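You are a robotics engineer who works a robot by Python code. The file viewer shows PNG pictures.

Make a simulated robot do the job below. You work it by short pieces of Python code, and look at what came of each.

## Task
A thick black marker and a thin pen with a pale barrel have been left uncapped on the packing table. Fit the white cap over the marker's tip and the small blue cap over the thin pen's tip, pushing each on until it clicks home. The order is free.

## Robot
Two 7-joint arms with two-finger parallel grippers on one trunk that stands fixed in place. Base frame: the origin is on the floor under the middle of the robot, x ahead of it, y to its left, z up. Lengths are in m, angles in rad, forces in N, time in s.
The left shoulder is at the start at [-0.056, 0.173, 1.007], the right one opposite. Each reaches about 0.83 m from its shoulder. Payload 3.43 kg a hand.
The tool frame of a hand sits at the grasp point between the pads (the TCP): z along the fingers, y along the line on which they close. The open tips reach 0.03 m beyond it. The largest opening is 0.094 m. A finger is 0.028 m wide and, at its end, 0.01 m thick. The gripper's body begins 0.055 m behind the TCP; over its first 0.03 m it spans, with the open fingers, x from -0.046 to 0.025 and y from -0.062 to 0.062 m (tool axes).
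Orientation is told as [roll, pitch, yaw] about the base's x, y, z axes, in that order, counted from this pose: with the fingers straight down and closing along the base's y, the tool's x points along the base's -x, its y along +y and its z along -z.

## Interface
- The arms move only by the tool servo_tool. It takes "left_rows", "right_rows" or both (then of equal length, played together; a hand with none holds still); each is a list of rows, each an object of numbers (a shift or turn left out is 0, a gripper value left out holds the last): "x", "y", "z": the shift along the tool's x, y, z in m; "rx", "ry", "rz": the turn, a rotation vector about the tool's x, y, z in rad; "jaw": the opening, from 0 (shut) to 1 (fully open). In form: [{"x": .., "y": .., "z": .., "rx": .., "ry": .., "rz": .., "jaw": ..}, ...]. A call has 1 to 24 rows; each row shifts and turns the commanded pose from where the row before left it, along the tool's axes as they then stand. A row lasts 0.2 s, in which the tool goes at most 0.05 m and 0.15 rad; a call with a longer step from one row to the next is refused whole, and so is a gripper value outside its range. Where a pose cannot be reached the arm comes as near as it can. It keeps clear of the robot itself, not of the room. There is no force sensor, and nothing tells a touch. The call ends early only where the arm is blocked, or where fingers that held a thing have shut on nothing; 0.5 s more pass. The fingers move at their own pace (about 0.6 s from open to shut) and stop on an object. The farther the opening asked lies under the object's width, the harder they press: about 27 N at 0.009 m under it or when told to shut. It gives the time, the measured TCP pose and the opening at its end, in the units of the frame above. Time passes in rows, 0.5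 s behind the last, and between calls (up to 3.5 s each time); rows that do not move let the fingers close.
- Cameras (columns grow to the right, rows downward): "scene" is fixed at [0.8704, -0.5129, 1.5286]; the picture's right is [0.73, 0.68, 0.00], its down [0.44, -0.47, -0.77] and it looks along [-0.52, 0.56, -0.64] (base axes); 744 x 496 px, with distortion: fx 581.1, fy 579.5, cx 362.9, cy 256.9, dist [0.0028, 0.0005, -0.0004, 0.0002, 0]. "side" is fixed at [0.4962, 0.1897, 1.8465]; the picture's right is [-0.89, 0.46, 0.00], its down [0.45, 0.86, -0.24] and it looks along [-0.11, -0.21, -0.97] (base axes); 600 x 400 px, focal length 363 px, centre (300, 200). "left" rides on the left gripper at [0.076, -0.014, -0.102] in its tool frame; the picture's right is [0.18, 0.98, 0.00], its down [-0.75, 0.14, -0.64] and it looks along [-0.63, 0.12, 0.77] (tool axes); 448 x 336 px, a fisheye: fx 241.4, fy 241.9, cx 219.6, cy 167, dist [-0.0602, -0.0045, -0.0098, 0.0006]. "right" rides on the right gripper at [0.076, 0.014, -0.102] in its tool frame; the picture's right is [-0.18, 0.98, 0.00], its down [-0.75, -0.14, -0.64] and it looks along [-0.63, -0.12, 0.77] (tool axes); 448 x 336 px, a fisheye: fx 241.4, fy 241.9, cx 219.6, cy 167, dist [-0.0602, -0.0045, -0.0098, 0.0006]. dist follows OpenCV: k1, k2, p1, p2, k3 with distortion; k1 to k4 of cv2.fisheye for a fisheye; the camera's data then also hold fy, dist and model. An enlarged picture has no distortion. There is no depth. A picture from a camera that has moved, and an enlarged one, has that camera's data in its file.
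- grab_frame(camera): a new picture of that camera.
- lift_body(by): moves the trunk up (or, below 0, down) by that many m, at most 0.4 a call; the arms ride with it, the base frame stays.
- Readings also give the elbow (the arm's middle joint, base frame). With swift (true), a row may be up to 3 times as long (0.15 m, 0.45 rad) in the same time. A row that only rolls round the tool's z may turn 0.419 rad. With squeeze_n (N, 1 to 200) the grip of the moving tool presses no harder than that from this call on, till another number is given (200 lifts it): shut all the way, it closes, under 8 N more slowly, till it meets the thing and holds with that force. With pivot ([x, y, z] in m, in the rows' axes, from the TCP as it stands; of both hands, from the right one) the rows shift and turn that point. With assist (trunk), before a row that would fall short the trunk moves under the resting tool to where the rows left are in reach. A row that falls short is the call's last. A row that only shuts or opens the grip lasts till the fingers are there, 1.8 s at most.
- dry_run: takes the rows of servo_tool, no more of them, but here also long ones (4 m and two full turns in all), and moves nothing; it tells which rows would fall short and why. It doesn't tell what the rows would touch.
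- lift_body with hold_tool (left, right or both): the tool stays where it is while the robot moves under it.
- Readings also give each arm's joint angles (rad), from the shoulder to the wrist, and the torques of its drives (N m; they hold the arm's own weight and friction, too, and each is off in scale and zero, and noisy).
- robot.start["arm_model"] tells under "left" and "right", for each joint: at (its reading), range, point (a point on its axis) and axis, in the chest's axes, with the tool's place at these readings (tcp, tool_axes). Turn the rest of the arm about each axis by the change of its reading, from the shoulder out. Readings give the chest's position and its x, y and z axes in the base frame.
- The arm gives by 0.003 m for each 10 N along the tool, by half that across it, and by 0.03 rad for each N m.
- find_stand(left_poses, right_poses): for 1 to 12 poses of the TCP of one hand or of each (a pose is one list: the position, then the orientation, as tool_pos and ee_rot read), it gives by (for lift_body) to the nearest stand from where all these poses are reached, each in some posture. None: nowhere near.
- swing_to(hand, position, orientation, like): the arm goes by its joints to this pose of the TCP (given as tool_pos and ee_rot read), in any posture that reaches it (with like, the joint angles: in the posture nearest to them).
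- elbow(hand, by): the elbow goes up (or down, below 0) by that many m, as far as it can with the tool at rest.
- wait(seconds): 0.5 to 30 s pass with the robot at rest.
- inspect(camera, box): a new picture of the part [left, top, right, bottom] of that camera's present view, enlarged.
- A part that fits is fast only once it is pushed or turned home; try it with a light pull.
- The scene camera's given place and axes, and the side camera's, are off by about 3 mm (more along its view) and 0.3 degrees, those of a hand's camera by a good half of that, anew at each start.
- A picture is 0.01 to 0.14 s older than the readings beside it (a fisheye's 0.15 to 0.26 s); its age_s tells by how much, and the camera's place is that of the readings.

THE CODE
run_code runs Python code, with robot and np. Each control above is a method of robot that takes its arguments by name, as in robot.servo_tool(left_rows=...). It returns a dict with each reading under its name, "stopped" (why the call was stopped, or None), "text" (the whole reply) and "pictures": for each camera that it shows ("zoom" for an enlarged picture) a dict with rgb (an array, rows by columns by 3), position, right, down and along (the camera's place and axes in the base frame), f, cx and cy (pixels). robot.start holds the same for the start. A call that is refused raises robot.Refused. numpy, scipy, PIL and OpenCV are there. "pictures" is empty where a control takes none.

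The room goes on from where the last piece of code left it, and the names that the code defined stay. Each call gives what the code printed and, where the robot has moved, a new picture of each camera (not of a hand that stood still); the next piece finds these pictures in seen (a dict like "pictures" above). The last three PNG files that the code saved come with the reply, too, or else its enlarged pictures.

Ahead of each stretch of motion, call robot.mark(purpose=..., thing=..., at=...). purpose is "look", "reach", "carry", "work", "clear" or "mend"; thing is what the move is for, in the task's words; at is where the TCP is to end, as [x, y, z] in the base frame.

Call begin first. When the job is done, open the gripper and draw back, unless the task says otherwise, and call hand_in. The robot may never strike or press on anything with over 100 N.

Request:
begin()

```text
The code runs in /workdir/runs/start0.
clock: 0.0
left_tool_pos: [0.3263, 0.1592, 1.1668]
left_ee_rot: [-0.001, -0.001, 0.0]
left_opening: 0.094
left_joint angles: [-0.386, 0.112, 0.065, 1.349, -0.386, 1.696, 0.379]
left_joint torques: [-4.56, -11.16, 2.49, -5.55, 0.04, 0.14, -0.07]
left_elbow: [0.0513, 0.2547, 1.3004]
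right_tool_pos: [0.2838, -0.0916, 1.1974]
right_ee_rot: [-0.001, -0.001, 0.0]
right_opening: 0.0939
right_joint angles: [-0.62, 0.105, 0.07, 1.36, -0.374, 1.777, 0.606]
right_joint torques: [-2.98, -6.28, 2.61, -5.37, -0.01, -0.01, -0.03]
right_elbow: [0.0416, -0.2401, 1.3068]
trunk travel left (down, up): [-0.284, 0.052]
chest position: [-0.0858, 0.0001, 1.0122]
chest axes: [[0.9902, 0.0004, -0.1398], [-0.0004, 1.0, 0.0], [0.1398, 0.0001, 0.9902]]
at 0 s; pictures: scene, right, left, side
```

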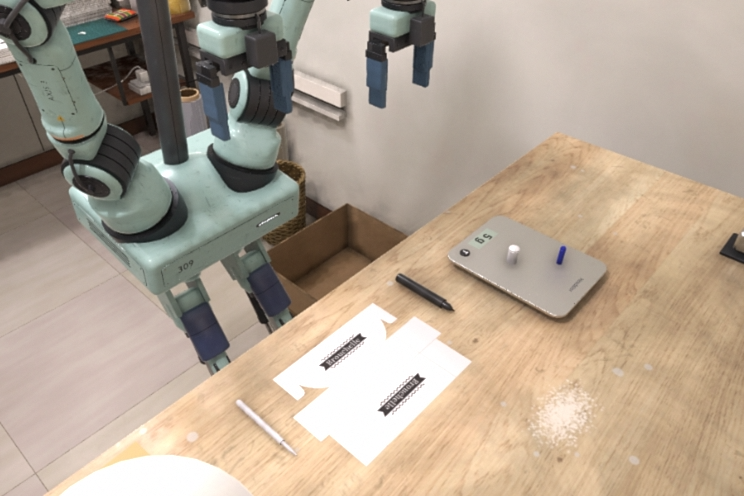

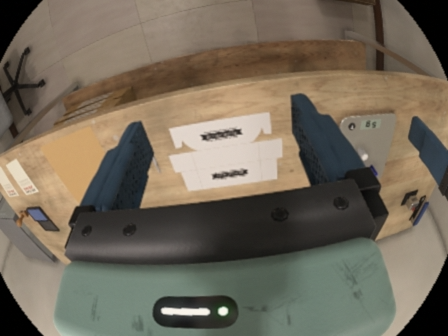

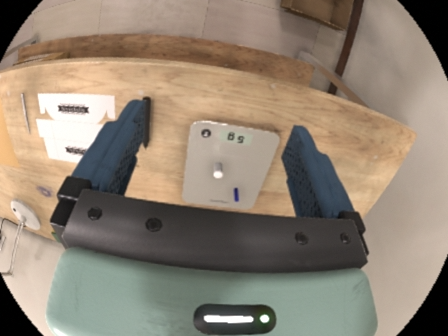

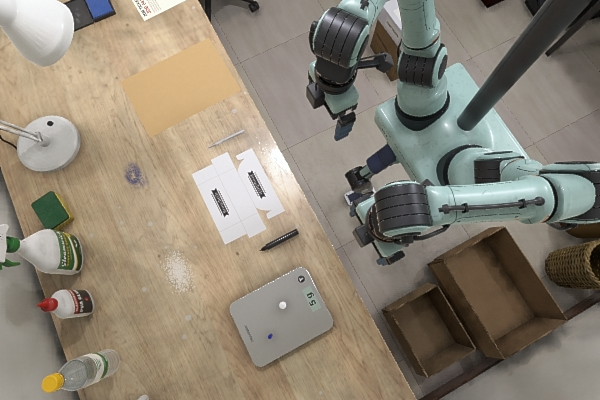

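```python
import numpy as np, cv2, json
from PIL import Image
print(robot.start.keys())
print(robot.start['arm_model'])
for k,p in robot.start['pictures'].items():
    print(k,{a:(b if a!='rgb' else b.shape) for a,b in p.items()})
z1=robot.inspect(camera="scene",box=[480,215,600,295])
print(z1['text'])
print({a:(b if a!='rgb' else b.shape) for a,b in z1['pictures']['zoom'].items()})
z2=robot.inspect(camera="scene",box=[370,255,490,335])
z3=robot.inspect(camera="scene",box=[210,385,330,465])
```

```text
dict_keys(['stopped', 'text', 'clock', 'left_tool_pos', 'left_ee_rot', 'left_opening', 'left_joint angles', 'left_joint torques', 'left_elbow', 'right_tool_pos', 'right_ee_rot', 'right_opening', 'right_joint angles', 'right_joint torques', 'right_elbow', 'trunk travel left (down, up)', 'chest position', 'chest axes', 'pictures', 'arm_model'])
{'left': {'at': [-0.38642, 0.11083, 0.06423, 1.34844, -0.38554, 1.69611, 0.37961], 'range': [[-2.25147, 2.25147], [-1.46608, 2.05949], [-2.56563, 2.56563], [0.03491, 2.56563], [-2.86234, 2.86234], [-2.00713, 2.00713], [-3.00197, 3.00197]], 'point': [[0.03, 0.1192, -0.1485], [0.03, 0.1734, 0.0], [0.0399, 0.2026, 0.0917], [0.0948, 0.2549, 0.3072], [0.1766, 0.2339, 0.3637], [0.3577, 0.1595, 0.4149], [0.3675, 0.1595, 0.3456]], 'axis': [[0.0, 0.3429, 0.9394], [0.3768, 0.8701, -0.3176], [-0.1025, -0.3016, -0.9479], [0.4351, 0.8433, -0.3154], [-0.8951, 0.3673, -0.2527], [0.3666, 0.929, 0.0517], [-0.1399, 0.0001, 0.9902]], 'slides': [False, False, False, False, False, False, False], 'tcp': [0.3864, 0.1595, 0.2119], 'tool_axes': [[-0.9902, -0.0003, -0.1399], [-0.0003, 1.0, -0.0002], [0.1399, -0.0001, -0.9902]]}, 'right': {'at': [-0.62012, 0.10489, 0.06964, 1.36048, -0.3742, 1.77744, 0.60563], 'range': [[-2.25147, 2.25147], [-1.46608, 2.05949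], [-2.56563, 2.56563], [0.03491, 2.56563], [-2.86234, 2.86234], [-2.00713, 2.00713], [-3.00197, 3.00197]], 'point': [[0.03, -0.1192, -0.1485], [0.03, -0.1734, 0.0], [0.0382, -0.2009, 0.0924], [0.0847, -0.2426, 0.3121], [0.1551, -0.204, 0.3745], [0.3105, -0.0912, 0.4384], [0.3203, -0.0912, 0.3691]], 'axis': [[0.0, 0.3429, -0.9394], [-0.5811, 0.7645, 0.2791], [0.0852, -0.2839, 0.9551], [-0.636, 0.7224, 0.2714], [0.7679, 0.5574, 0.3158], [-0.5639, 0.822, -0.0797], [0.1399, 0.0, -0.9902]], 'slides': [False, False, False, False, False, False, False], 'tcp': [0.3392, -0.0912, 0.2354], 'tool_axes': [[-0.9902, -0.0002, -0.1399], [-0.0002, 1.0, 0.0], [0.1399, 0.0, -0.9902]]}}
scene {'position': array([ 0.8704, -0.5129,  1.5286]), 'right': array([0.7325, 0.6808, 0.    ]), 'down': array([ 0.4371, -0.4703, -0.7667]), 'along': array([-0.5219,  0.5616, -0.642 ]), 'f': 581.1, 'cx': 362.9, 'cy': 256.9, 'fy': 579.5, 'dist': array([ 0.0028,  0.0005, -0.0004,  0.0002,  0.    ]), 'model': 'radial', 'age_s': 0.097, 'rgb': (496, 744, 3)}
right {'position': array([ 0.2079, -0.0766,  1.2998]), 'right': array([0.1835, 0.983 , 0.0013]), 'down': array([ 0.7532, -0.1414,  0.6424]), 'along': array([ 0.6317, -0.1169, -0.7663]), 'f': 241.4, 'cx': 219.6, 'cy': 167.0, 'fy': 241.9, 'dist': array([-0.0602, -0.0045, -0.0098,  0.0006]), 'model': 'fisheye', 'age_s': 0.154, 'rgb': (336, 448, 3)}
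left {'position': array([0.2501, 0.1446, 1.2696]), 'right': array([-0.1864,  0.9825, -0.0013]), 'down': array([0.7521, 0.1436, 0.6432]), 'along': array([ 0.632 ,  0.119 , -0.7657]), 'f': 241.4, 'cx': 219.6, 'cy': 167.0, 'fy': 241.9, 'dist': array([-0.0602, -0.0045, -0.0098,  0.0006]), 'model': 'fisheye', 'age_s': 0.205, 'rgb': (336, 448, 3)}
side {'position': array([0.4962, 0.1897, 1.8465]), 'right': array([-0.8857,  0.4642,  0.    ]), 'down': array([ 0.4504,  0.8594, -0.2419]), 'along': array([-0.1123, -0.2143, -0.9703]), 'f': 363.3, 'cx': 300.0, 'cy': 200.0, 'age_s': 0.063, 'rgb': (400, 600, 3)}
6.21 times; it has an f, cx and cy of its own
{'position': array([ 0.8704, -0.5129,  1.5286]), 'right': array([0.7325, 0.6808, 0.    ]), 'down': array([ 0.4371, -0.4703, -0.7667]), 'along': array([-0.5219,  0.5616, -0.642 ]), 'f': 3606.6, 'cx': -726.6, 'cy': 261.8, 'age_s': 0.097, 'rgb': (500, 744, 3)}
at 0 s; pictures: 002_zoom.png, 003_zoom.png, 004_zoom.png
```

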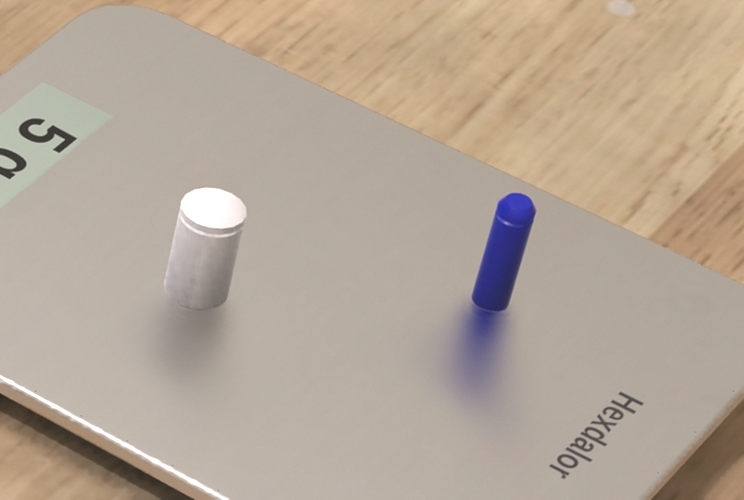

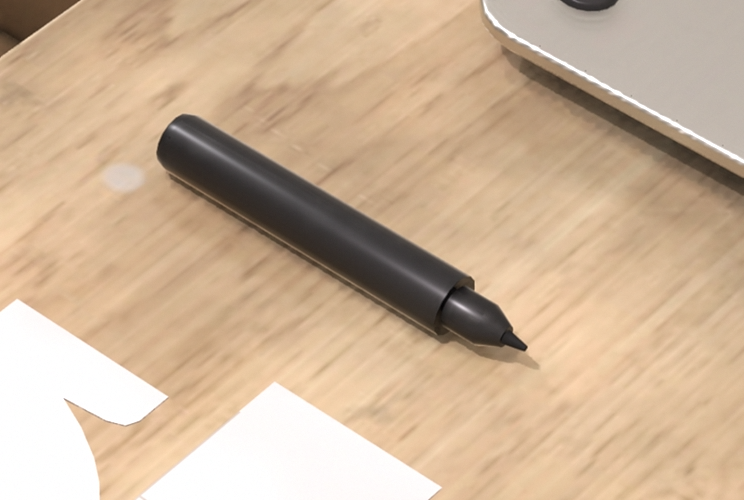

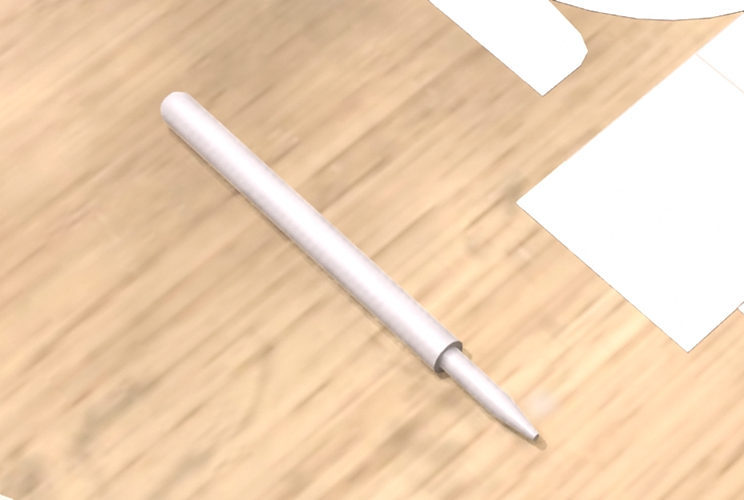

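```python
Z={'sc_caps':z1['pictures']['zoom'],'sc_mk':z2['pictures']['zoom'],'sc_pen':z3['pictures']['zoom']}
def zoom(cam,box,name):
    r=robot.inspect(camera=cam,box=box); Z[name]=r['pictures']['zoom']; return Z[name]
zoom('side',[240,280,330,345],'sd_caps');zoom('side',[235,210,325,270],'sd_mk');zoom('side',[180,108,270,168],'sd_pen')
print({a:(b if a!='rgb' else b.shape) for a,b in Z['sd_caps'].items()})
```

```text
{'position': array([0.4962, 0.1897, 1.8465]), 'right': array([-0.8857,  0.4642,  0.    ]), 'down': array([ 0.4504,  0.8594, -0.2419]), 'along': array([-0.1123, -0.2143, -0.9703]), 'f': 2235.6, 'cx': 392.3, 'cy': -492.3, 'age_s': 0.063, 'rgb': (400, 600, 3)}
at 0 s; pictures: 005_zoom.png, 006_zoom.png, 007_zoom.png
```

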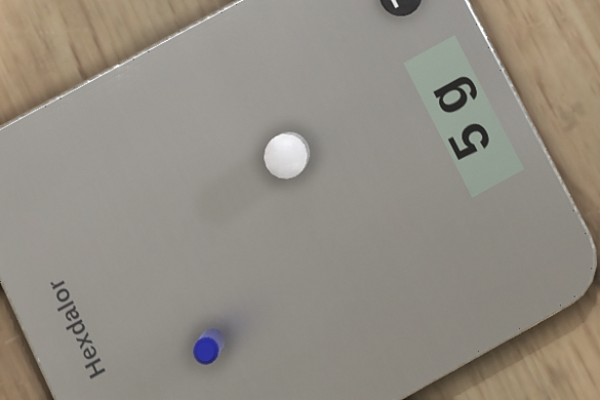

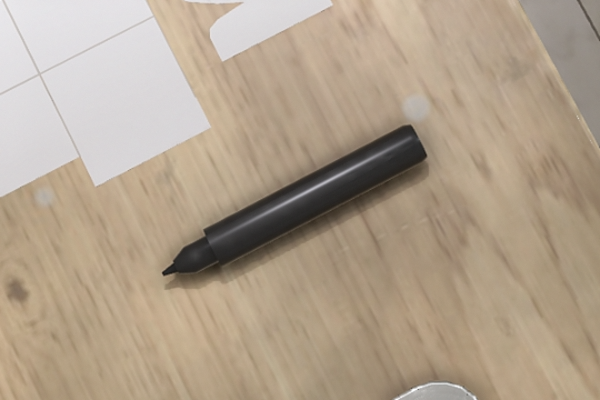

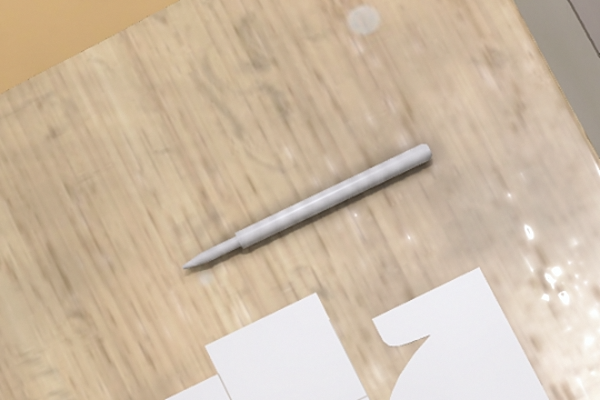

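```python
zoom('left',[188,150,268,210],'l_caps');zoom('left',[106,90,186,150],'l_mk');zoom('left',[0,80,80,140],'l_pen')
print({a:(b if a!='rgb' else b.shape) for a,b in Z['l_caps'].items()})
```

```text
{'position': array([0.2501, 0.1446, 1.2696]), 'right': array([-0.1864,  0.9825, -0.0013]), 'down': array([0.7521, 0.1436, 0.6432]), 'along': array([ 0.632 ,  0.119 , -0.7657]), 'f': 1318.7, 'cx': 175.8, 'cy': 150.4, 'age_s': 0.205, 'rgb': (448, 448, 3)}
at 0 s; pictures: 008_zoom.png, 009_zoom.png, 010_zoom.png
```

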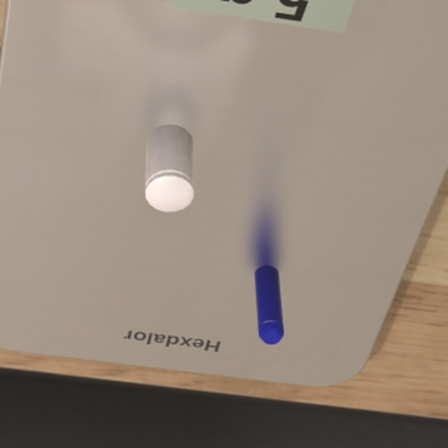

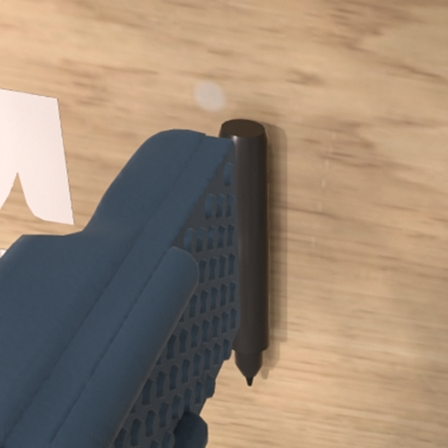

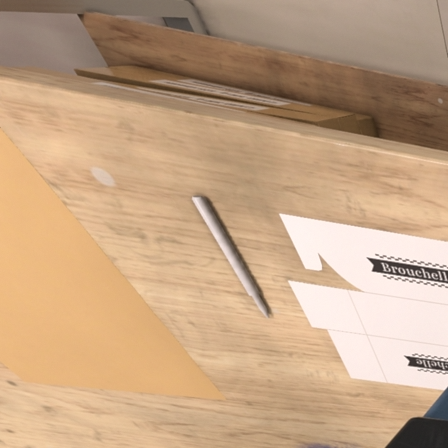

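```python
def ray(p,uv):
    u,v=uv; f=p['f']; fy=p.get('fy',f)
    x=(u-p['cx'])/f; y=(v-p['cy'])/fy
    if 'dist' in p:
        K=np.array([[f,0,p['cx']],[0,fy,p['cy']],[0,0,1]])
        pt=np.array([[[u,v]]],float)
        if p.get('model')=='fisheye': x,y=cv2.fisheye.undistortPoints(pt,K,np.array(p['dist']))[0,0]
        else: x,y=cv2.undistortPoints(pt,K,np.array(p['dist']))[0,0]
    d=x*np.array(p['right'])+y*np.array(p['down'])+np.array(p['along'])
    return np.array(p['position']),d/np.linalg.norm(d)
def proj(p,P):
    q=np.array(P)-p['position']; c=np.array([q@p['right'],q@p['down'],q@p['along']])
    f=p['f']; fy=p.get('fy',f)
    if 'dist' in p:
        K=np.array([[f,0,p['cx']],[0,fy,p['cy']],[0,0,1]])
        if p.get('model')=='fisheye': return cv2.fisheye.projectPoints(c.reshape(1,1,3),np.zeros(3),np.zeros(3),K,np.array(p['dist']))[0][0,0]
        return cv2.projectPoints(c.reshape(1,1,3),np.zeros(3),np.zeros(3),K,np.array(p['dist']))[0][0,0]
    return np.array([p['cx']+f*c[0]/c[2],p['cy']+fy*c[1]/c[2]])
def tri(*obs):
    A=np.zeros((3,3));b=np.zeros(3);R=[]
    for p,uv in obs:
        if isinstance(p,str): p=Z[p]
        o,d=ray(p,uv);M=np.eye(3)-np.outer(d,d);A+=M;b+=M@o;R.append((o,M))
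    X=np.linalg.solve(A,b)
    return X,[round(float(np.linalg.norm(M@(X-o)))*1000,1) for o,M in R]
def onz(p,uv,z):
    if isinstance(p,str): p=Z[p]
    o,d=ray(p,uv);return o+d*(z-o[2])/d[2]
np.set_printoptions(precision=4,suppress=True,linewidth=160)
for n,obs in {
 'wtop':[('sc_caps',(213.5,208)),('sd_caps',(286,156)),('l_caps',(169.5,193))],
 'btop':[('sc_caps',(517,203)),('sd_caps',(205.5,350.5)),('l_caps',(271,335))],
 'mk tip':[('sc_mk',(526,348)),('sd_mk',(163,273)),('l_mk',(250,385))],
 'mk back':[('sc_mk',(174,139)),('sd_mk',(419,141.5)),('l_mk',(243,128))],
 'pen tip':[('sc_pen',(537,438)),('sd_pen',(183,267)),('l_pen',(269,317))],
 'pen back':[('sc_pen',(172,102)),('sd_pen',(429,152)),('l_pen',(198,198))],
 'paper':[('sc_pen',(517,203)),('sd_pen',(316,293)),('l_pen',(288,281))],
 'paper2':[('sc_pen',(688,352)),('sd_pen',(205,345)),('l_pen',(311,326))],
 'paper3':[('sc_mk',(275,382)),('sd_mk',(210,128))],
 'paper4':[('sc_mk',(441,488)),('sd_mk',(96,186))],
 'spot':[('sc_mk',(124,177)),('sd_mk',(415.5,107)),('l_mk',(210,96))],
}.items():
    print(n,tri(*obs), tri(*obs[:2]))
```

```text
wtop (array([0.5496, 0.1995, 0.9283]), [1.6, 1.6, 1.3]) (array([0.5488, 0.2006, 0.926 ]), [1.0, 1.0])
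btop (array([0.6093, 0.2495, 0.933 ]), [1.3, 1.2, 1.0]) (array([0.6088, 0.2505, 0.9313]), [0.8, 0.8])
mk tip (array([0.544 , 0.0495, 0.8903]), [2.2, 1.7, 2.0]) (array([0.5428, 0.0501, 0.8872]), [1.1, 1.1])
mk back (array([0.4304, 0.0492, 0.8904]), [2.6, 2.4, 2.1]) (array([0.4286, 0.0502, 0.8871]), [1.7, 1.7])
pen tip (array([ 0.5477, -0.2804,  0.8854]), [3.1, 2.4, 3.1]) (array([ 0.5455, -0.2811,  0.8813]), [1.5, 1.5])
pen back (array([ 0.4325, -0.2802,  0.8867]), [3.7, 3.4, 3.4]) (array([ 0.4293, -0.2806,  0.8818]), [2.2, 2.2])
paper (array([ 0.5028, -0.2454,  0.8828]), [3.4, 3.0, 3.3]) (array([ 0.5001, -0.2457,  0.8779]), [1.7, 1.7])
paper2 (array([ 0.5538, -0.2457,  0.8824]), [2.8, 2.6, 2.7]) (array([ 0.5519, -0.2459,  0.878 ]), [1.4, 1.4])
paper3 (array([0.5002, 0.0051, 0.879 ]), [1.7, 1.7]) (array([0.5002, 0.0051, 0.879 ]), [1.7, 1.7])
paper4 (array([0.5516, 0.005 , 0.8784]), [1.3, 1.3]) (array([0.5516, 0.005 , 0.8784]), [1.3, 1.3])
spot (array([0.4247, 0.0354, 0.8822]), [2.3, 1.9, 1.8]) (array([0.4231, 0.0361, 0.8795]), [1.4, 1.4])
at 0 s; pictures: none, as the robot has not moved
```

```python
zoom('scene',[340,20,470,115],'sc_lf');zoom('scene',[170,45,320,145],'sc_rf');zoom('side',[295,85,385,145],'sd_rf')
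```

```text
at 0 s; pictures: 011_zoom.png, 012_zoom.png, 013_zoom.png
```

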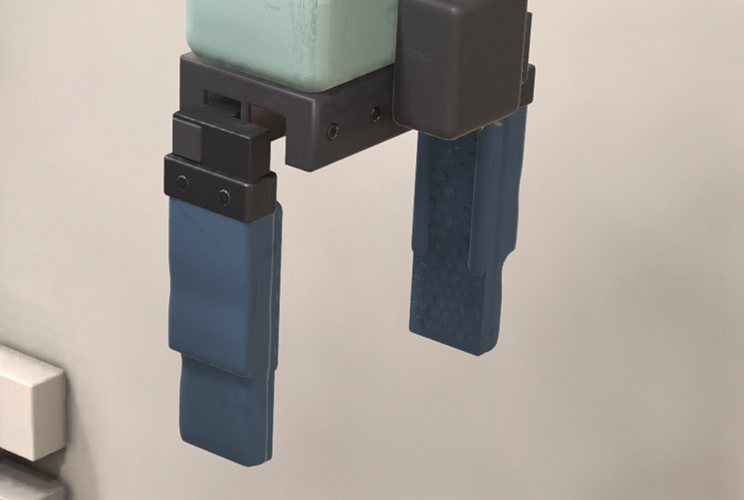

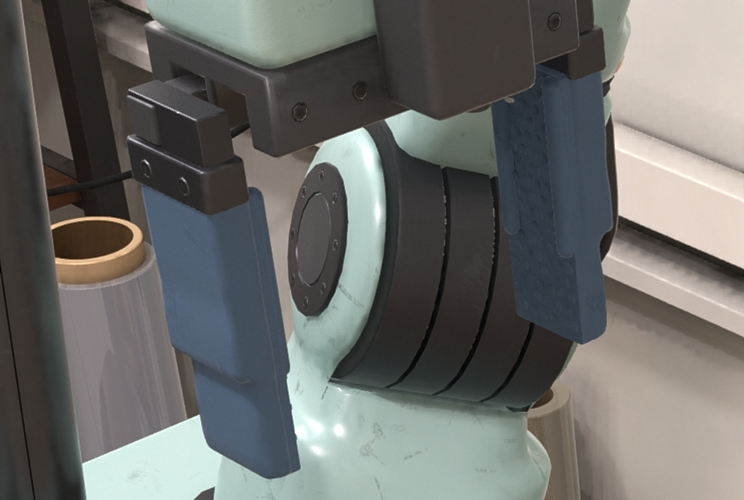

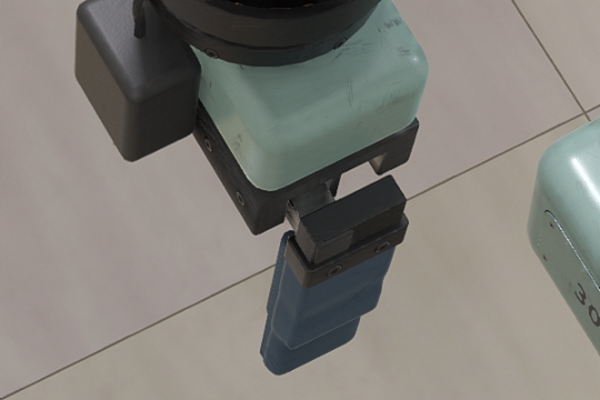

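```python
from scipy.spatial.transform import Rotation as Ro, Slerp
R0=np.diag([-1.,1,-1])
def rpy2R(rpy): return Ro.from_euler('xyz',rpy).as_matrix()@R0
def R2rpy(R): return Ro.from_matrix(R@R0.T).as_euler('xyz')
S=robot.start
def pose(r,h): return np.array(r[h+'_tool_pos']),rpy2R(r[h+'_ee_rot'])
def overlay(p,pts=(),lines=(),name='ov.png',sc=1):
    if isinstance(p,str): p=Z[p]
    im=cv2.resize(np.ascontiguousarray(p['rgb']).astype(np.uint8),None,fx=sc,fy=sc,interpolation=cv2.INTER_CUBIC)
    P=lambda X: tuple(int(round(c*16)) for c in ((proj(p,X))*sc-0.5))
    for X in pts: cv2.circle(im,P(X),32,(255,0,0),-1,cv2.LINE_AA,4)
    for a,b in lines: cv2.line(im,P(a),P(b),(0,255,0),1,cv2.LINE_AA,4)
    if name: Image.fromarray(im).save(name)
    return im
def fingerlines(p,R,op):
    L=[]
    for s in(-1,1):
        c=[p+R@np.array([x,s*op/2,z]) for x,z in[(-.014,-.03),(-.014,.03),(.014,.03),(.014,-.03)]]
        L+=[(c[0],c[1]),(c[1],c[2]),(c[2],c[3])]
    return L
zoom('left',[270,110,350,190],'l_f2');zoom('left',[85,85,165,165],'l_f1');zoom('right',[95,110,175,190],'r_f1');zoom('right',[275,85,355,165],'r_f2')
pl,Rl=pose(S,'left');pr,Rr=pose(S,'right')
overlay('sc_lf',lines=fingerlines(pl,Rl,.094),name='a.png')
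ims=[overlay(n,lines=fingerlines(pl,Rl,.094),name=None) for n in('l_f1','l_f2')]+[overlay(n,lines=fingerlines(pr,Rr,.094),name=None) for n in('r_f1','r_f2')]
Image.fromarray(np.vstack([np.hstack(ims[:2]),np.hstack(ims[2:])])).save('b.png')
overlay('sd_rf',lines=fingerlines(pr,Rr,.094),name='c.png')
```

```text
at 0 s; pictures: a.png, b.png, c.png
```

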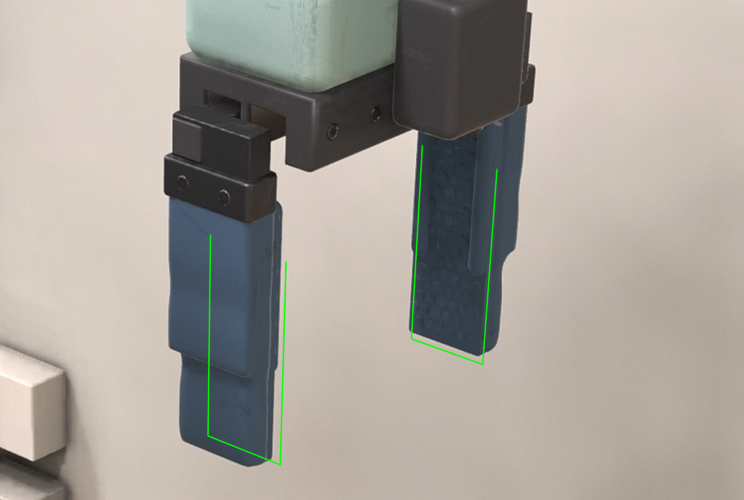

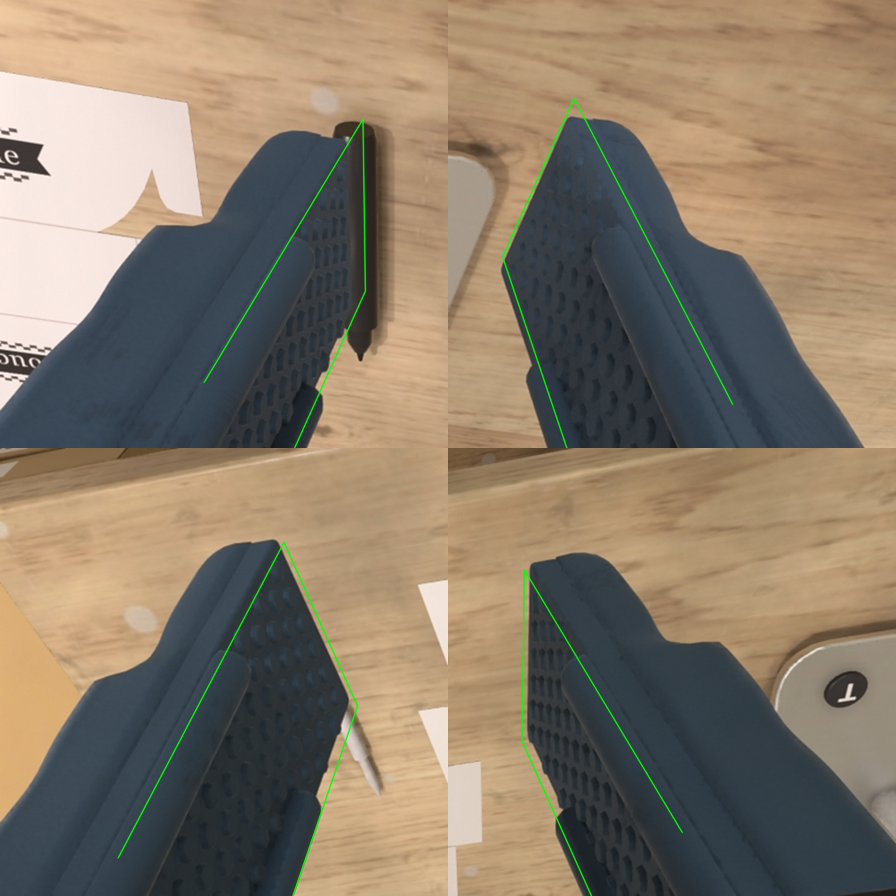

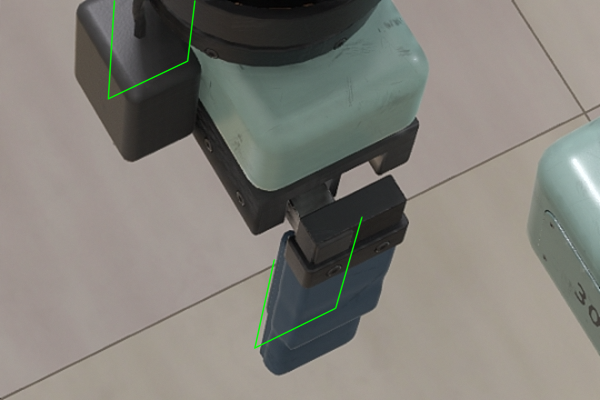

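```python
from scipy.optimize import least_squares
AM=S['arm_model']
def chest(r): return np.array(r['chest position']),np.array(r['chest axes']).T
def fk(h,q,ch,allpts=False):
    m=AM[h];R=np.eye(3);t=np.zeros(3);pts=[]
    for i in range(7):
        a=np.array(m['axis'][i]);a/=np.linalg.norm(a);p=np.array(m['point'][i])
        pts.append(ch[0]+ch[1]@(R@p+t))
        Ri=Ro.from_rotvec(a*(q[i]-m['at'][i])).as_matrix()
        t=t+R@(p-Ri@p);R=R@Ri
    P=ch[0]+ch[1]@(R@np.array(m['tcp'])+t);RR=ch[1]@R@np.array(m['tool_axes']).T
    return (P,RR,np.array(pts)) if allpts else (P,RR)
CH=chest(S)
print(fk('left',S['left_joint angles'],CH))
def ik(h,P,R,q0,ch=None):
    ch=ch or CH
    rg=np.array(AM[h]['range']);q0=np.clip(q0,rg[:,0]+1e-3,rg[:,1]-1e-3)
    def f(q):
        p,r=fk(h,q,ch);return np.r_[(p-P)*10,Ro.from_matrix(r@R.T).as_rotvec()*2,0.02*(q-q0)]
    s=least_squares(f,q0,bounds=(rg[:,0],rg[:,1]))
    return s.x,np.linalg.norm(s.fun[:6])
def ikpath(h,q,P,R,n=6):
    p0,r0=fk(h,q,CH);sl=Slerp([0,1],Ro.from_matrix([r0,R]))
    for t in np.linspace(0,1,n+1)[1:]:
        q,e=ik(h,p0+(np.array(P)-p0)*t,sl(t).as_matrix(),q)
    return q,e
qr,e=ikpath('right',np.array(S['right_joint angles']),[0.475,0.05,0.912],R0);print(qr,e)
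qp,e=ikpath('right',np.array(S['right_joint angles']),[0.475,-0.28,0.912],R0);print(qp,e)
ql,e=ikpath('left',np.array(S['left_joint angles']),[0.55,0.2,0.935],R0);print(ql,e)
Rz=lambda a:Ro.from_euler('z',a,degrees=True).as_matrix()
Rx=lambda a:Ro.from_euler('x',a,degrees=True).as_matrix()
Ry=lambda a:Ro.from_euler('y',a,degrees=True).as_matrix()
for M in ([0.47,0.05,1.02],[0.47,-0.02,1.02]):
  M=np.array(M)
  for yaw,tilt in[(90,0),(90,20),(90,30),(90,45),(70,30),(60,45),(45,60)]:
    RR=Rz(yaw)@Ry(-tilt)@R0; a=-RR[:,0]
    PR=M-a*0.05-RR[:,2]*0.022
    ax=np.cross([0,0,1],a);RL=Ro.from_rotvec(ax/np.linalg.norm(ax)*np.arccos(a[2])).as_matrix()@R0
    PL=M+a*0.04
    q1,e1=ikpath('right',qr,PR,RR);q2,e2=ikpath('left',ql,PL,RL)
    print(M,yaw,tilt,'R',q1.round(2),round(e1,3),'L',q2.round(2),round(e2,3))
```

```text
(array([0.3265, 0.1595, 1.1675]), array([[-1.0001,  0.0008, -0.001 ],
       [ 0.0008,  1.    ,  0.0007],
       [ 0.001 ,  0.0007, -1.0001]]))
[-0.4822  0.9631  0.0168  0.9291 -0.402   1.3107  0.5842] 0.0001729877531002818
[-0.0093  0.6156 -0.1428  1.1968 -0.2699  1.1655 -0.0388] 0.00010125352463963602
[-0.085   1.0147 -0.0021  0.4347 -0.3559  1.5731  0.0364] 0.0011119527564853113
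[0.47 0.05 1.02] 90 0 R [-0.4   0.83  0.28  0.75 -0.58  1.66 -1.02] 0.0 L [ 0.55  0.83  0.71  1.28  0.75  1.3  -0.43] 0.0
[0.47 0.05 1.02] 90 20 R [-0.12  0.7   0.49  1.03 -0.38  1.35 -1.07] 0.0 L [ 0.4   0.66  0.55  1.24  0.57  1.26 -0.24] 0.0
[0.47 0.05 1.02] 90 30 R [ 0.03  0.69  0.6   1.14 -0.27  1.23 -1.14] 0.0 L [ 0.3   0.61  0.47  1.21  0.45  1.26 -0.13] 0.0
[0.47 0.05 1.02] 90 45 R [ 0.26  0.75  0.82  1.25 -0.16  1.07 -1.26] 0.0 L [0.11 0.56 0.34 1.14 0.24 1.29 0.04] 0.0
[0.47 0.05 1.02] 70 30 R [ 0.01  0.51  0.51  1.44 -0.27  0.92 -0.78] 0.0 L [0.11 0.97 0.48 0.5  0.28 1.84 0.23] 0.001
[0.47 0.05 1.02] 60 45 R [ 0.28  0.45  0.74  1.75 -0.23  0.47 -0.7 ] 0.0 L [-0.06  1.03  0.39  0.26  0.06  2.01  0.32] 0.127
[0.47 0.05 1.02] 45 60 R [-0.2   0.34  0.11  2.05 -0.91 -0.24  0.28] 0.0 L [-0.22  0.98  0.11  0.29 -0.    2.01  0.3 ] 0.23
[ 0.47 -0.02  1.02] 90 0 R [-0.25  0.69  0.3   0.92 -0.56  1.59 -1.1 ] 0.0 L [ 0.47  0.86  0.76  1.35  0.76  1.13 -0.44] 0.0
[ 0.47 -0.02  1.02] 90 20 R [ 0.02  0.62  0.49  1.1  -0.33  1.36 -1.2 ] 0.0 L [ 0.3   0.69  0.59  1.3   0.56  1.1  -0.2 ] 0.0
[ 0.47 -0.02  1.02] 90 30 R [ 0.17  0.62  0.6   1.16 -0.21  1.27 -1.28] 0.0 L [ 0.19  0.63  0.49  1.26  0.43  1.12 -0.06] 0.0
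[ 0.47 -0.02  1.02] 90 45 R [ 0.39  0.69  0.81  1.25 -0.09  1.16 -1.39] 0.0 L [-0.01  0.6   0.35  1.16  0.21  1.19  0.15] 0.0
[ 0.47 -0.02  1.02] 70 30 R [ 0.16  0.43  0.51  1.48 -0.16  0.96 -0.96] 0.0 L [0.02 0.97 0.48 0.59 0.28 1.69 0.28] 0.0
[ 0.47 -0.02  1.02] 60 45 R [ 0.51  0.39  0.81  1.76 -0.02  0.55 -0.99] 0.0 L [-0.19  1.08  0.32  0.23  0.13  1.94  0.4 ] 0.131
[ 0.47 -0.02  1.02] 45 60 R [ 0.73  0.42  1.03  2.07 -0.81 -0.04 -0.09] 0.001 L [-0.32  1.06  0.16  0.23 -0.03  1.97  0.42] 0.28
at 0 s; pictures: none, as the robot has not moved
```

```python
def mate(M,tilt,yaw=90):
    RR=Rz(yaw)@Ry(-tilt)@R0; a=-RR[:,0]
    PR=M-a*0.05-RR[:,2]*0.022
    ax=np.cross([0,0,1],a);RL=Ro.from_rotvec(ax/np.linalg.norm(ax)*np.arccos(a[2])).as_matrix()@R0
    return PR,RR,M+a*0.04,RL
PR,RR,PL,RL=mate(np.array([0.5,0.03,1.02]),20)
LP=[[0.55,0.2,0.935,0,0,0],[0.609,0.25,0.94,0,0,0],[0.609,0.25,1.0,0,0,0],[0.55,0.2,1.0,0,0,0],list(PL)+list(R2rpy(RL))]
RP=[[0.475,0.05,0.912,0,0,0],[0.475,-0.28,0.912,0,0,0],list(PR)+list(R2rpy(RR))]
LP=[[float(x) for x in p] for p in LP];RP=[[float(x) for x in p] for p in RP]
r=robot.find_stand(left_poses=LP,right_poses=RP);print(r)
for dx in (0.0,0.02,0.04,0.06,0.08):
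    print(dx,robot.find_stand(left_poses=[[0.609+dx,0.25,0.94,0,0,0],[0.609+dx,0.25,0.99,0,0,0]])['text'])
print(ikpath('left',ql,[0.609,0.25,0.94],R0))
```

```text
{'stopped': None, 'text': 'by: None', 'by': None, 'pictures': {}}
0.0 by: None
0.02 by: None
0.04 by: None
0.06 by: None
0.08 by: None
(array([-0.0248,  1.0958, -0.1011,  0.2284, -0.26  ,  1.5149, -0.0839]), np.float64(0.4162766474598859))
at 0 s; pictures: scene, side
```

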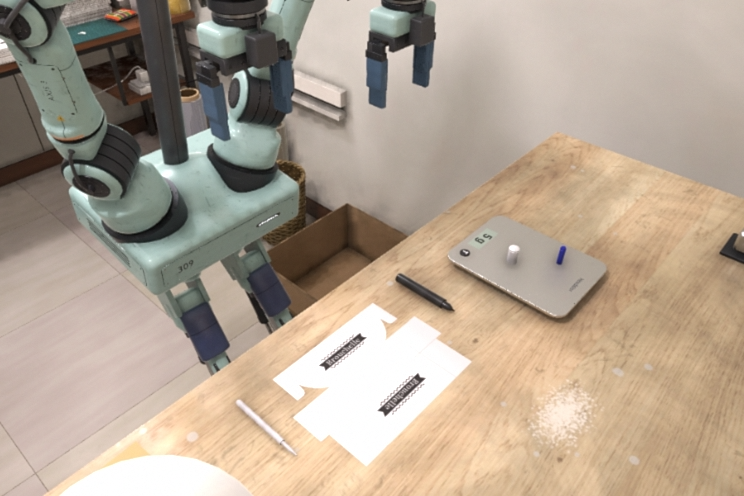

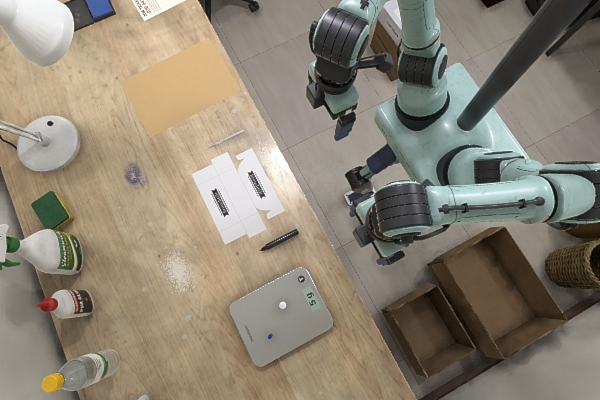

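```python
RG=Ry(-30)@R0
print(RG[:,2],R2rpy(RG))
qlw,e=ikpath('left',np.array(S['left_joint angles']),[0.541,0.2,0.938],RG);print(qlw,e)
qlb,e=ikpath('left',qlw,[0.600,0.25,0.94],RG);print(qlb,e)
print(ikpath('left',qlb,[0.600,0.25,0.99],RG))
def mate(M,yaw,tilt,psi):
    RR=Rz(yaw)@Ry(-tilt)@R0; a=-RR[:,0]
    PR=M-a*0.036-RR[:,2]*0.022
    ax=np.cross([0,0,1],a);RL=Ro.from_rotvec(ax/np.linalg.norm(ax)*np.arccos(a[2])).as_matrix()@Rz(psi)@RG
    PL=M+a*0.024-RL[:,2]*0.018
    return PR,RR,PL,RL
for M in ([0.50,0.05,1.03],[0.47,0.03,1.03]):
  M=np.array(M)
  for yaw,tilt,psi in[(90,20,0),(70,20,-20),(70,20,0),(60,20,-30),(60,20,0),(60,30,-30),(60,0,-30),(50,20,-40),(60,40,-30)]:
    PR,RR,PL,RL=mate(M,yaw,tilt,psi)
    q1,e1=ikpath('right',qr,PR,RR);q2,e2=ikpath('left',qlw,PL-RR[:,0]*0.04,RL)
    print(M,yaw,tilt,psi,'R',q1.round(2),round(e1,3),'L',q2.round(2),round(e2,3), fk('left',q2,CH,True)[2][[3,5]].round(2).tolist())
```

```text
[ 0.5    0.    -0.866] [ 0.     -0.5236  0.    ]
[-0.1323  0.517  -0.0834  1.4751 -0.5569  0.5483  0.342 ] 5.388463420356499e-05
[ 0.0316  0.6972  0.0322  1.0716 -0.4388  0.7223  0.0976] 6.81379743430506e-05
(array([ 0.0071,  0.6645,  0.0492,  0.9745, -0.4252,  0.8561,  0.072 ]), np.float64(1.9596104776768452e-05))
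[0.5  0.05 1.03] 90 20 0 R [-0.23  0.87  0.45  0.66 -0.4   1.54 -1.12] 0.0 L [ 0.79  0.48  0.91  1.65  0.79  0.65 -0.45] 0.0 [[0.11, 0.36, 1.21], [0.39, 0.29, 1.12]]
[0.5  0.05 1.03] 70 20 -20 R [-0.22  0.69  0.39  1.02 -0.39  1.27 -0.71] 0.0 L [ 0.5   0.72  0.71  1.12  0.52  1.17 -0.29] 0.0 [[0.18, 0.34, 1.16], [0.48, 0.32, 1.12]]
[0.5  0.05 1.03] 70 20 0 R [-0.22  0.69  0.39  1.02 -0.39  1.27 -0.71] 0.0 L [0.35 0.65 0.51 1.07 0.47 1.21 0.1 ] 0.0 [[0.18, 0.31, 1.18], [0.48, 0.3, 1.15]]
[0.5  0.05 1.03] 60 20 -30 R [-0.25  0.63  0.34  1.13 -0.4   1.18 -0.51] 0.0 L [ 0.34  0.91  0.66  0.69  0.41  1.49 -0.21] 0.0 [[0.23, 0.3, 1.11], [0.52, 0.32, 1.12]]
[0.5  0.05 1.03] 60 20 0 R [-0.25  0.63  0.34  1.13 -0.4   1.18 -0.51] 0.0 L [0.17 0.89 0.43 0.53 0.32 1.61 0.33] 0.0 [[0.23, 0.26, 1.13], [0.53, 0.29, 1.17]]
[0.5  0.05 1.03] 60 30 -30 R [-0.11  0.55  0.43  1.33 -0.33  0.93 -0.56] 0.0 L [ 0.29  0.82  0.61  0.74  0.33  1.45 -0.24] 0.0 [[0.22, 0.29, 1.14], [0.51, 0.3, 1.16]]
[0.5  0.05 1.03] 60 0 -30 R [-0.5   1.02  0.16  0.35 -0.52  1.83 -0.61] 0.001 L [ 0.42  1.08  0.77  0.68  0.56  1.53 -0.15] 0.0 [[0.23, 0.31, 1.06], [0.53, 0.33, 1.03]]
[0.5  0.05 1.03] 50 20 -40 R [-0.31  0.59  0.28  1.21 -0.43  1.11 -0.29] 0.0 L [ 0.17  1.12  0.65  0.23  0.35  1.79 -0.16] 0.183 [[0.26, 0.24, 1.06], [0.54, 0.31, 1.11]]
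[0.5  0.05 1.03] 60 40 -30 R [ 0.06  0.52  0.57  1.48 -0.26  0.69 -0.65] 0.0 L [ 0.24  0.73  0.55  0.81  0.24  1.38 -0.26] 0.0 [[0.2, 0.29, 1.17], [0.5, 0.28, 1.2]]
[0.47 0.03 1.03] 90 20 0 R [-0.13  0.69  0.48  1.   -0.37  1.4  -1.08] 0.0 L [ 0.85  0.4   0.97  1.81  0.94  0.59 -0.57] 0.0 [[0.09, 0.36, 1.23], [0.36, 0.27, 1.12]]
[0.47 0.03 1.03] 70 20 -20 R [-0.16  0.55  0.4   1.24 -0.36  1.18 -0.71] 0.0 L [ 0.56  0.62  0.73  1.34  0.59  1.06 -0.36] 0.0 [[0.16, 0.34, 1.18], [0.45, 0.3, 1.12]]
[0.47 0.03 1.03] 70 20 0 R [-0.16  0.55  0.4   1.24 -0.36  1.18 -0.71] 0.0 L [0.38 0.53 0.51 1.3  0.54 1.1  0.04] 0.0 [[0.16, 0.31, 1.21], [0.45, 0.28, 1.15]]
[0.47 0.03 1.03] 60 20 -30 R [-0.21  0.5   0.34  1.33 -0.37  1.1  -0.51] 0.0 L [ 0.42  0.77  0.68  1.03  0.47  1.32 -0.29] 0.0 [[0.2, 0.32, 1.15], [0.49, 0.3, 1.12]]
[0.47 0.03 1.03] 60 20 0 R [-0.21  0.5   0.34  1.33 -0.37  1.1  -0.51] 0.0 L [0.22 0.69 0.43 0.94 0.39 1.4  0.26] 0.0 [[0.2, 0.29, 1.18], [0.5, 0.27, 1.17]]
[0.47 0.03 1.03] 60 30 -30 R [-0.06  0.43  0.43  1.5  -0.28  0.86 -0.59] 0.0 L [ 0.36  0.68  0.63  1.06  0.39  1.29 -0.3 ] 0.0 [[0.19, 0.31, 1.17], [0.48, 0.28, 1.16]]
[0.47 0.03 1.03] 60 0 -30 R [-0.43  0.74  0.21  0.88 -0.51  1.61 -0.48] 0.0 L [ 0.52  0.95  0.79  1.03  0.62  1.37 -0.27] 0.0 [[0.21, 0.34, 1.09], [0.5, 0.31, 1.03]]
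[0.47 0.03 1.03] 50 20 -40 R [-0.27  0.46  0.28  1.4  -0.4   1.04 -0.29] 0.0 L [ 0.24  0.99  0.65  0.54  0.37  1.68 -0.21] 0.0 [[0.24, 0.27, 1.09], [0.54, 0.29, 1.12]]
[0.47 0.03 1.03] 60 40 -30 R [ 0.14  0.4   0.59  1.64 -0.17  0.64 -0.71] 0.0 L [ 0.29  0.59  0.57  1.1   0.3   1.24 -0.3 ] 0.0 [[0.18, 0.3, 1.2], [0.47, 0.26, 1.2]]
at 0 s; pictures: none, as the robot has not moved
```

```python
import time
SZ={'scene':(744,496),'side':(600,400),'left':(448,336),'right':(448,336)}
RES=0.00025;X0,X1,Y0,Y1=0.40,0.74,-0.36,0.36;ZT=0.88
gx,gy=np.meshgrid(np.arange(X0,X1,RES),np.arange(Y0,Y1,RES),indexing='ij')
G=np.stack([gx,gy,np.full_like(gx,ZT)],-1).astype(np.float32)
def frame(cam): return robot.grab_frame(camera=cam)['pictures'][cam]
def tiles(cam,w,region=None):
    p=frame(cam);W,H=SZ[cam]
    uv=np.array([proj(p,P.astype(float)) for P in G[::40,::40].reshape(-1,3) if (P-p['position'])@p['along']>0.03])
    if cam in('left','right'): H=215
    uv=uv[(uv[:,0]>0)&(uv[:,0]<W)&(uv[:,1]>0)&(uv[:,1]<H)]
    h=w if cam in('left','right') else int(w*2/3)
    u0,v0=uv.min(0).astype(int);out=[]
    for i,j in sorted({(int((u-u0)//w),int((v-v0)//h)) for u,v in uv}):
        l=min(u0+i*w,W-w);t=min(v0+j*h,SZ[cam][1]-h)
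        out.append(robot.inspect(camera=cam,box=[int(l),int(t),int(l+w),int(t+h)])['pictures']['zoom'])
    return dict(cam=cam,full=p,tiles=out)
def ortho(v):
    o=np.zeros(G.shape[:2]+(3,),np.uint8);best=np.full(G.shape[:2],1e9,np.float32)
    for p in v['tiles']:
        A=np.array([p['right'],p['down'],p['along']],np.float32)
        c=(G-np.array(p['position'],np.float32))@A.T
        zz=np.maximum(c[...,2],1e-4)
        u=(p['cx']+p['f']*c[...,0]/zz-0.5).astype(np.float32);w=(p['cy']+p['f']*c[...,1]/zz-0.5).astype(np.float32)
        H,W=p['rgb'].shape[:2];d=np.maximum(abs(u-W/2)/(W/2),abs(w-H/2)/(H/2))
        m=(d<0.99)&(d<best)
        im=cv2.remap(np.ascontiguousarray(p['rgb']).astype(np.uint8),np.clip(u,-5,5000),np.clip(w,-5,5000),cv2.INTER_LINEAR)
        o[m]=im[m];best[m]=d[m]
    v['o']=o;v['m']=best<1;return o
t=time.time()
V={}
V['scene']=tiles('scene',150);V['side']=tiles('side',100);V['l0']=tiles('left',75);V['r0']=tiles('right',75)
print({k:len(v['tiles']) for k,v in V.items()},time.time()-t)
for v in V.values(): ortho(v)
print(time.time()-t)
th=[cv2.resize(v['o'],None,fx=0.25,fy=0.25,interpolation=cv2.INTER_AREA) for v in V.values()]
Image.fromarray(np.vstack([np.hstack(th[:2]),np.hstack(th[2:])])).save('a.png')
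print({a:(b if a!='rgb' else b.shape) for a,b in V['l0']['tiles'][0].items()})
```

```text
{'scene': 10, 'side': 12, 'l0': 9, 'r0': 9} 29.80130934715271
33.47106623649597
{'position': array([0.2501, 0.1446, 1.2696]), 'right': array([-0.1864,  0.9825, -0.0013]), 'down': array([0.7521, 0.1436, 0.6432]), 'along': array([ 0.632 ,  0.119 , -0.7657]), 'f': 475.5, 'cx': 764.8, 'cy': 407.6, 'age_s': 0.205, 'rgb': (448, 448, 3)}
at 0 s; pictures: a.png
```

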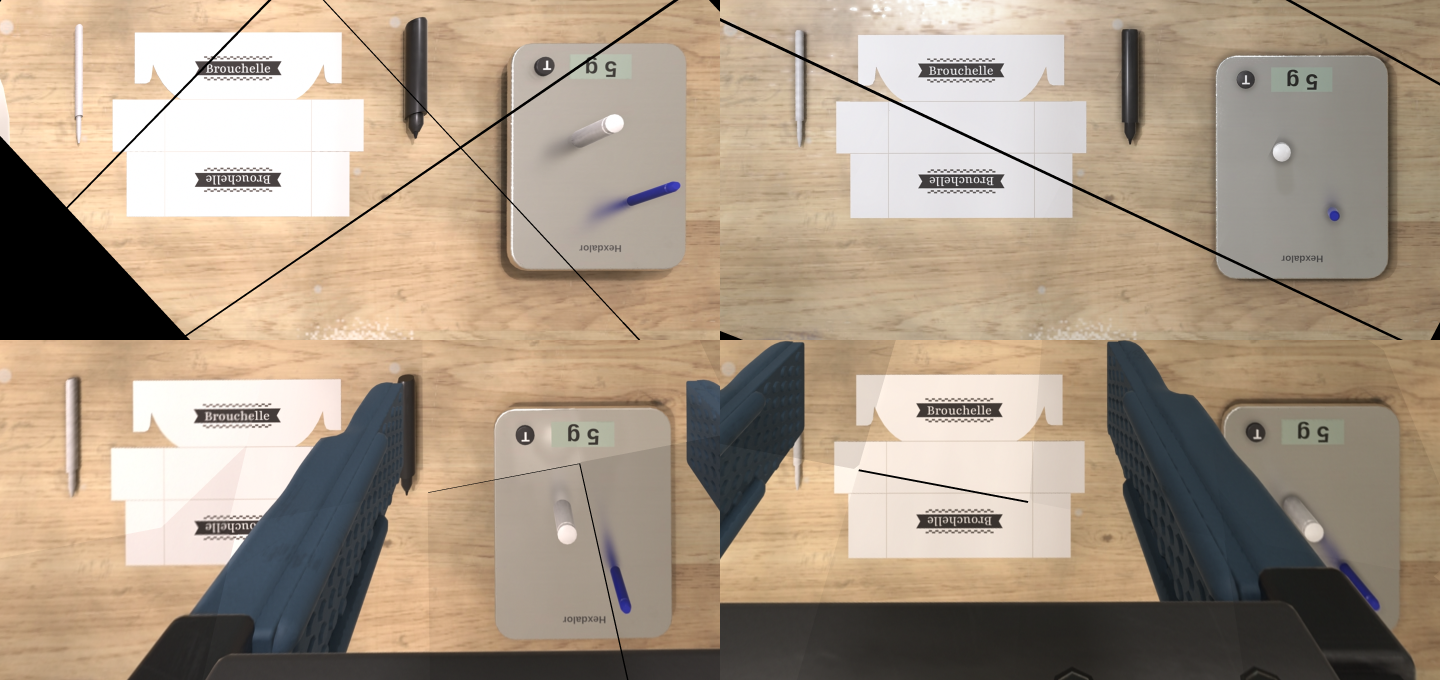

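```python
def prep(v):
    o=v['o'];m=v['m'].astype(np.uint8)
    mc=cv2.morphologyEx(m,cv2.MORPH_CLOSE,np.ones((15,15),np.uint8))
    o=cv2.inpaint(o,((mc>0)&(m==0)).astype(np.uint8),2,cv2.INPAINT_TELEA)
    g=cv2.cvtColor(o,cv2.COLOR_RGB2GRAY).astype(np.float32)
    v['g']=cv2.GaussianBlur(g,(0,0),2.5)-cv2.GaussianBlur(g,(0,0),12);v['mc']=mc>0
def ij(x,y): return int(round((x-X0)/RES)),int(round((y-Y0)/RES))
PTS=[]
for x in np.arange(0.425,0.72,0.016):
    for y in np.arange(-0.335,0.34,0.016):
        if 0.42<x<0.70 and 0.115<y<0.345: continue
        if x<0.565 and (abs(y-0.05)<0.032 or abs(y+0.28)<0.026): continue
        if 0.42<x<0.63 and -0.26<y<0.02: continue
        PTS.append((x,y,0))
for x in (0.47,0.581):
    for y in (-0.15,-0.13,-0.11,-0.09): PTS.append((x,y,0))
for x,y in[(0.48,0.166),(0.48,0.214),(0.48,0.228),(0.659,0.212),(0.659,0.232)]: PTS.append((x,y,1))
def match(v,ref=None,hw=44,sr=44,thr=0.72):
    ref=ref or V['side'];obs={}
    c=np.array(v['full']['position']);cr=np.array(ref['full']['position'])
    for k,(x,y,lv) in enumerate(PTS):
        i,j=ij(x,y);T=ref['g'][i-hw:i+hw+1,j-hw:j+hw+1]
        P=G[i,j].astype(float)
        if v is ref: obs[k]=P;continue
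        if lv:
            Q=cr+(P-cr)*(0.899-cr[2])/(ZT-cr[2]);s=(ZT-c[2])/(0.899-c[2]);P=c+(Q-c)*s
            s*=(0.899-cr[2])/(ZT-cr[2])
            T=cv2.warpAffine(ref['g'],np.array([[1/s,0,j-hw/s],[0,1/s,i-hw/s]]),(2*hw+1,2*hw+1),flags=cv2.WARP_INVERSE_MAP|cv2.INTER_LINEAR)
        a,b=ij(P[0],P[1]);n=hw+sr
        if a-n<0 or b-n<0 or a+n>=G.shape[0] or b+n>=G.shape[1]: continue
        if not v['mc'][a-hw:a+hw,b-hw:b+hw].all(): continue
        r=cv2.matchTemplate(v['g'][a-n:a+n+1,b-n:b+n+1],T,cv2.TM_CCOEFF_NORMED)
        p,q=np.unravel_index(r.argmax(),r.shape)
        if r[p,q]<thr or min(p,q)==0 or max(p,q)==2*sr: continue
        dp=(r[p-1,q]-r[p+1,q])/2/(r[p-1,q]+r[p+1,q]-2*r[p,q]);dq=(r[p,q-1]-r[p,q+1])/2/(r[p,q-1]+r[p,q+1]-2*r[p,q])
        obs[k]=G[a,b].astype(float)+RES*np.array([p+dp-sr,q+dq-sr,0])
    v['obs']=obs;return len(obs)
for v in V.values(): prep(v)
print({k:match(v) for k,v in V.items()})
CAMS=['scene','side','left','right']
def axes(p):
    A=np.array([p['right'],p['down'],p['along']],float).T;u,s,vt=np.linalg.svd(A);return u@vt
CAL={c:np.zeros(6) for c in CAMS}
def corr(p,cam,cal=None):
    c=CAL[cam] if cal is None else cal;A=axes(p);q=dict(p)
    q['position']=np.array(p['position'])+A@c[:3];B=A@Ro.from_rotvec(c[3:]).as_matrix()
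    q['right'],q['down'],q['along']=B.T;return q
FOBS=[('left','l_f1',pl,Rl,(1,-1),(348,139)),('left','l_f2',pl,Rl,(1,1),(120,117)),('left','l_f2',pl,Rl,(-1,1),(53,270)),
('right','r_f1',pr,Rr,(1,-1),(277,91)),('right','r_f1',pr,Rr,(-1,-1),(349,255)),('right','r_f2',pr,Rr,(1,1),(83,116)),('right','r_f2',pr,Rr,(-1,1),(80,290)),
('scene','sc_lf',pl,Rl,(1,1),(409,332)),('scene','sc_lf',pl,Rl,(-1,1),(478,357)),('scene','sc_rf',pr,Rr,(1,1),(517,316)),('scene','sc_rf',pr,Rr,(-1,1),(582,345))]
def bundle():
    names=list(V);hv=[n for n in names if V[n]['cam'] in('left','right')]
    dat=[]
    for n in names:
        v=V[n];ks=np.array(list(v['obs']));A=axes(v['full']);c=np.array(v['full']['position'])
        D=np.array([v['obs'][k]-c for k in ks])@A;dat.append((n,ks,A,c,D))
    lv=np.array([p[2] for p in PTS])
    def f(x,ret=False):
        cal={c:x[6*i:6*i+6] for i,c in enumerate(CAMS)};zs=x[24:26];fg=x[26:29];res=[]
        for c in CAMS:
            s=np.r_[.002,.002,.004,[.004]*3]*(0.55 if c in('left','right') else 1);res.append(cal[c]/s)
        res.append((fg-[.013,.047,.03])/[.001,.0007,.0007])
        sm=np.zeros((len(PTS),2));ws=np.zeros(len(PTS));H=[]
        for n,ks,A,c,D in dat:
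            cc=cal[V[n]['cam']].copy()
            if n in hv:
                e=x[29+6*hv.index(n):35+6*hv.index(n)];cc+=e;res.append(e/np.r_[[.0003]*3,[.001]*3])
            o=c+A@cc[:3];d=D@(A@Ro.from_rotvec(cc[3:]).as_matrix()).T
            P=o+d*((zs[lv[ks]]-o[2])/d[:,2])[:,None]
            w=1/(0.00012+0.0002*np.linalg.norm(D,axis=1))
            sm[ks]+=P[:,:2]*w[:,None]**2;ws[ks]+=w**2;H.append((ks,P[:,:2],w))
        mean=sm/np.maximum(ws,1e-9)[:,None];st={}
        for (ks,P,w),n in zip(H,names):
            e=((P-mean[ks])*w[:,None]).ravel();st[n]=round(float(np.median(abs(P-mean[ks])))*1000,3)
            res.append(np.sign(e)*np.sqrt(2*np.log1p(e**2/2)))
        fe=[]
        for cam,n,p,R,(sx,sy),uv in FOBS:
            o,d=ray(corr(Z[n],cam,cal[cam]),uv);X=p+R@(fg*[sx,sy,1]);e=np.cross(X-o,d);res.append(e/(0.0003 if cam in('left','right') else 0.0006));fe.append(np.linalg.norm(e)*1000)
        if ret: return st,np.array(fe),mean
        return np.concatenate(res)
    x=np.r_[np.concatenate([CAL[c] for c in CAMS]),0.88,0.899,.013,.047,.03,np.zeros(6*len(hv))]
    s=least_squares(f,x,x_scale=0.001,max_nfev=150)
    sd=np.sqrt(np.diag(np.linalg.inv(s.jac.T@s.jac)))
    for i,c in enumerate(CAMS): CAL[c]=s.x[6*i:6*i+6];print(c,CAL[c]*1000,(sd[6*i:6*i+6]*1000).round(1))
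    print('z',s.x[24:26],sd[24:26],'fg',s.x[26:29]);print(f(s.x,True)[:2])
    for i,n in enumerate(hv): V[n]['e']=s.x[29+6*i:35+6*i];print(n,V[n]['e']*1000)
    return s.x[24:26]
zs=bundle()
```

```text
{'scene': 212, 'side': 281, 'l0': 166, 'r0': 66}
scene [ 2.664  -2.03    2.8592 -2.9672  0.1209 -3.11  ] [0.9 0.7 1.5 0.4 0.9 0.7]
side [ 1.0513 -1.5942  0.4668 -0.7641 -2.1781 -0.7419] [1.1 0.8 1.3 0.7 1.2 1. ]
left [ 1.03   -1.9886 -0.2262  0.8528  0.3418  4.346 ] [0.2 0.4 0.6 0.9 1.1 1.1]
right [-0.1037  0.4118  0.7927 -0.68    1.5353 -0.3894] [0.2 0.4 0.6 1.1 1.2 1.1]
z [0.88   0.8987] [0.0008 0.0008] fg [0.0138 0.0477 0.0297]
({'scene': 0.033, 'side': 0.029, 'l0': 0.038, 'r0': 0.037}, array([0.1776, 0.2357, 0.148 , 0.2102, 0.1323, 0.2684, 0.2791, 0.2713, 0.305 , 0.641 , 0.2587]))
l0 [-0.0477  0.119   0.0273 -0.2608 -0.1173  0.8288]
r0 [ 0.0286 -0.0827 -0.0787  0.0198  0.3718  0.0463]
at 0 s; pictures: none, as the robot has not moved
```

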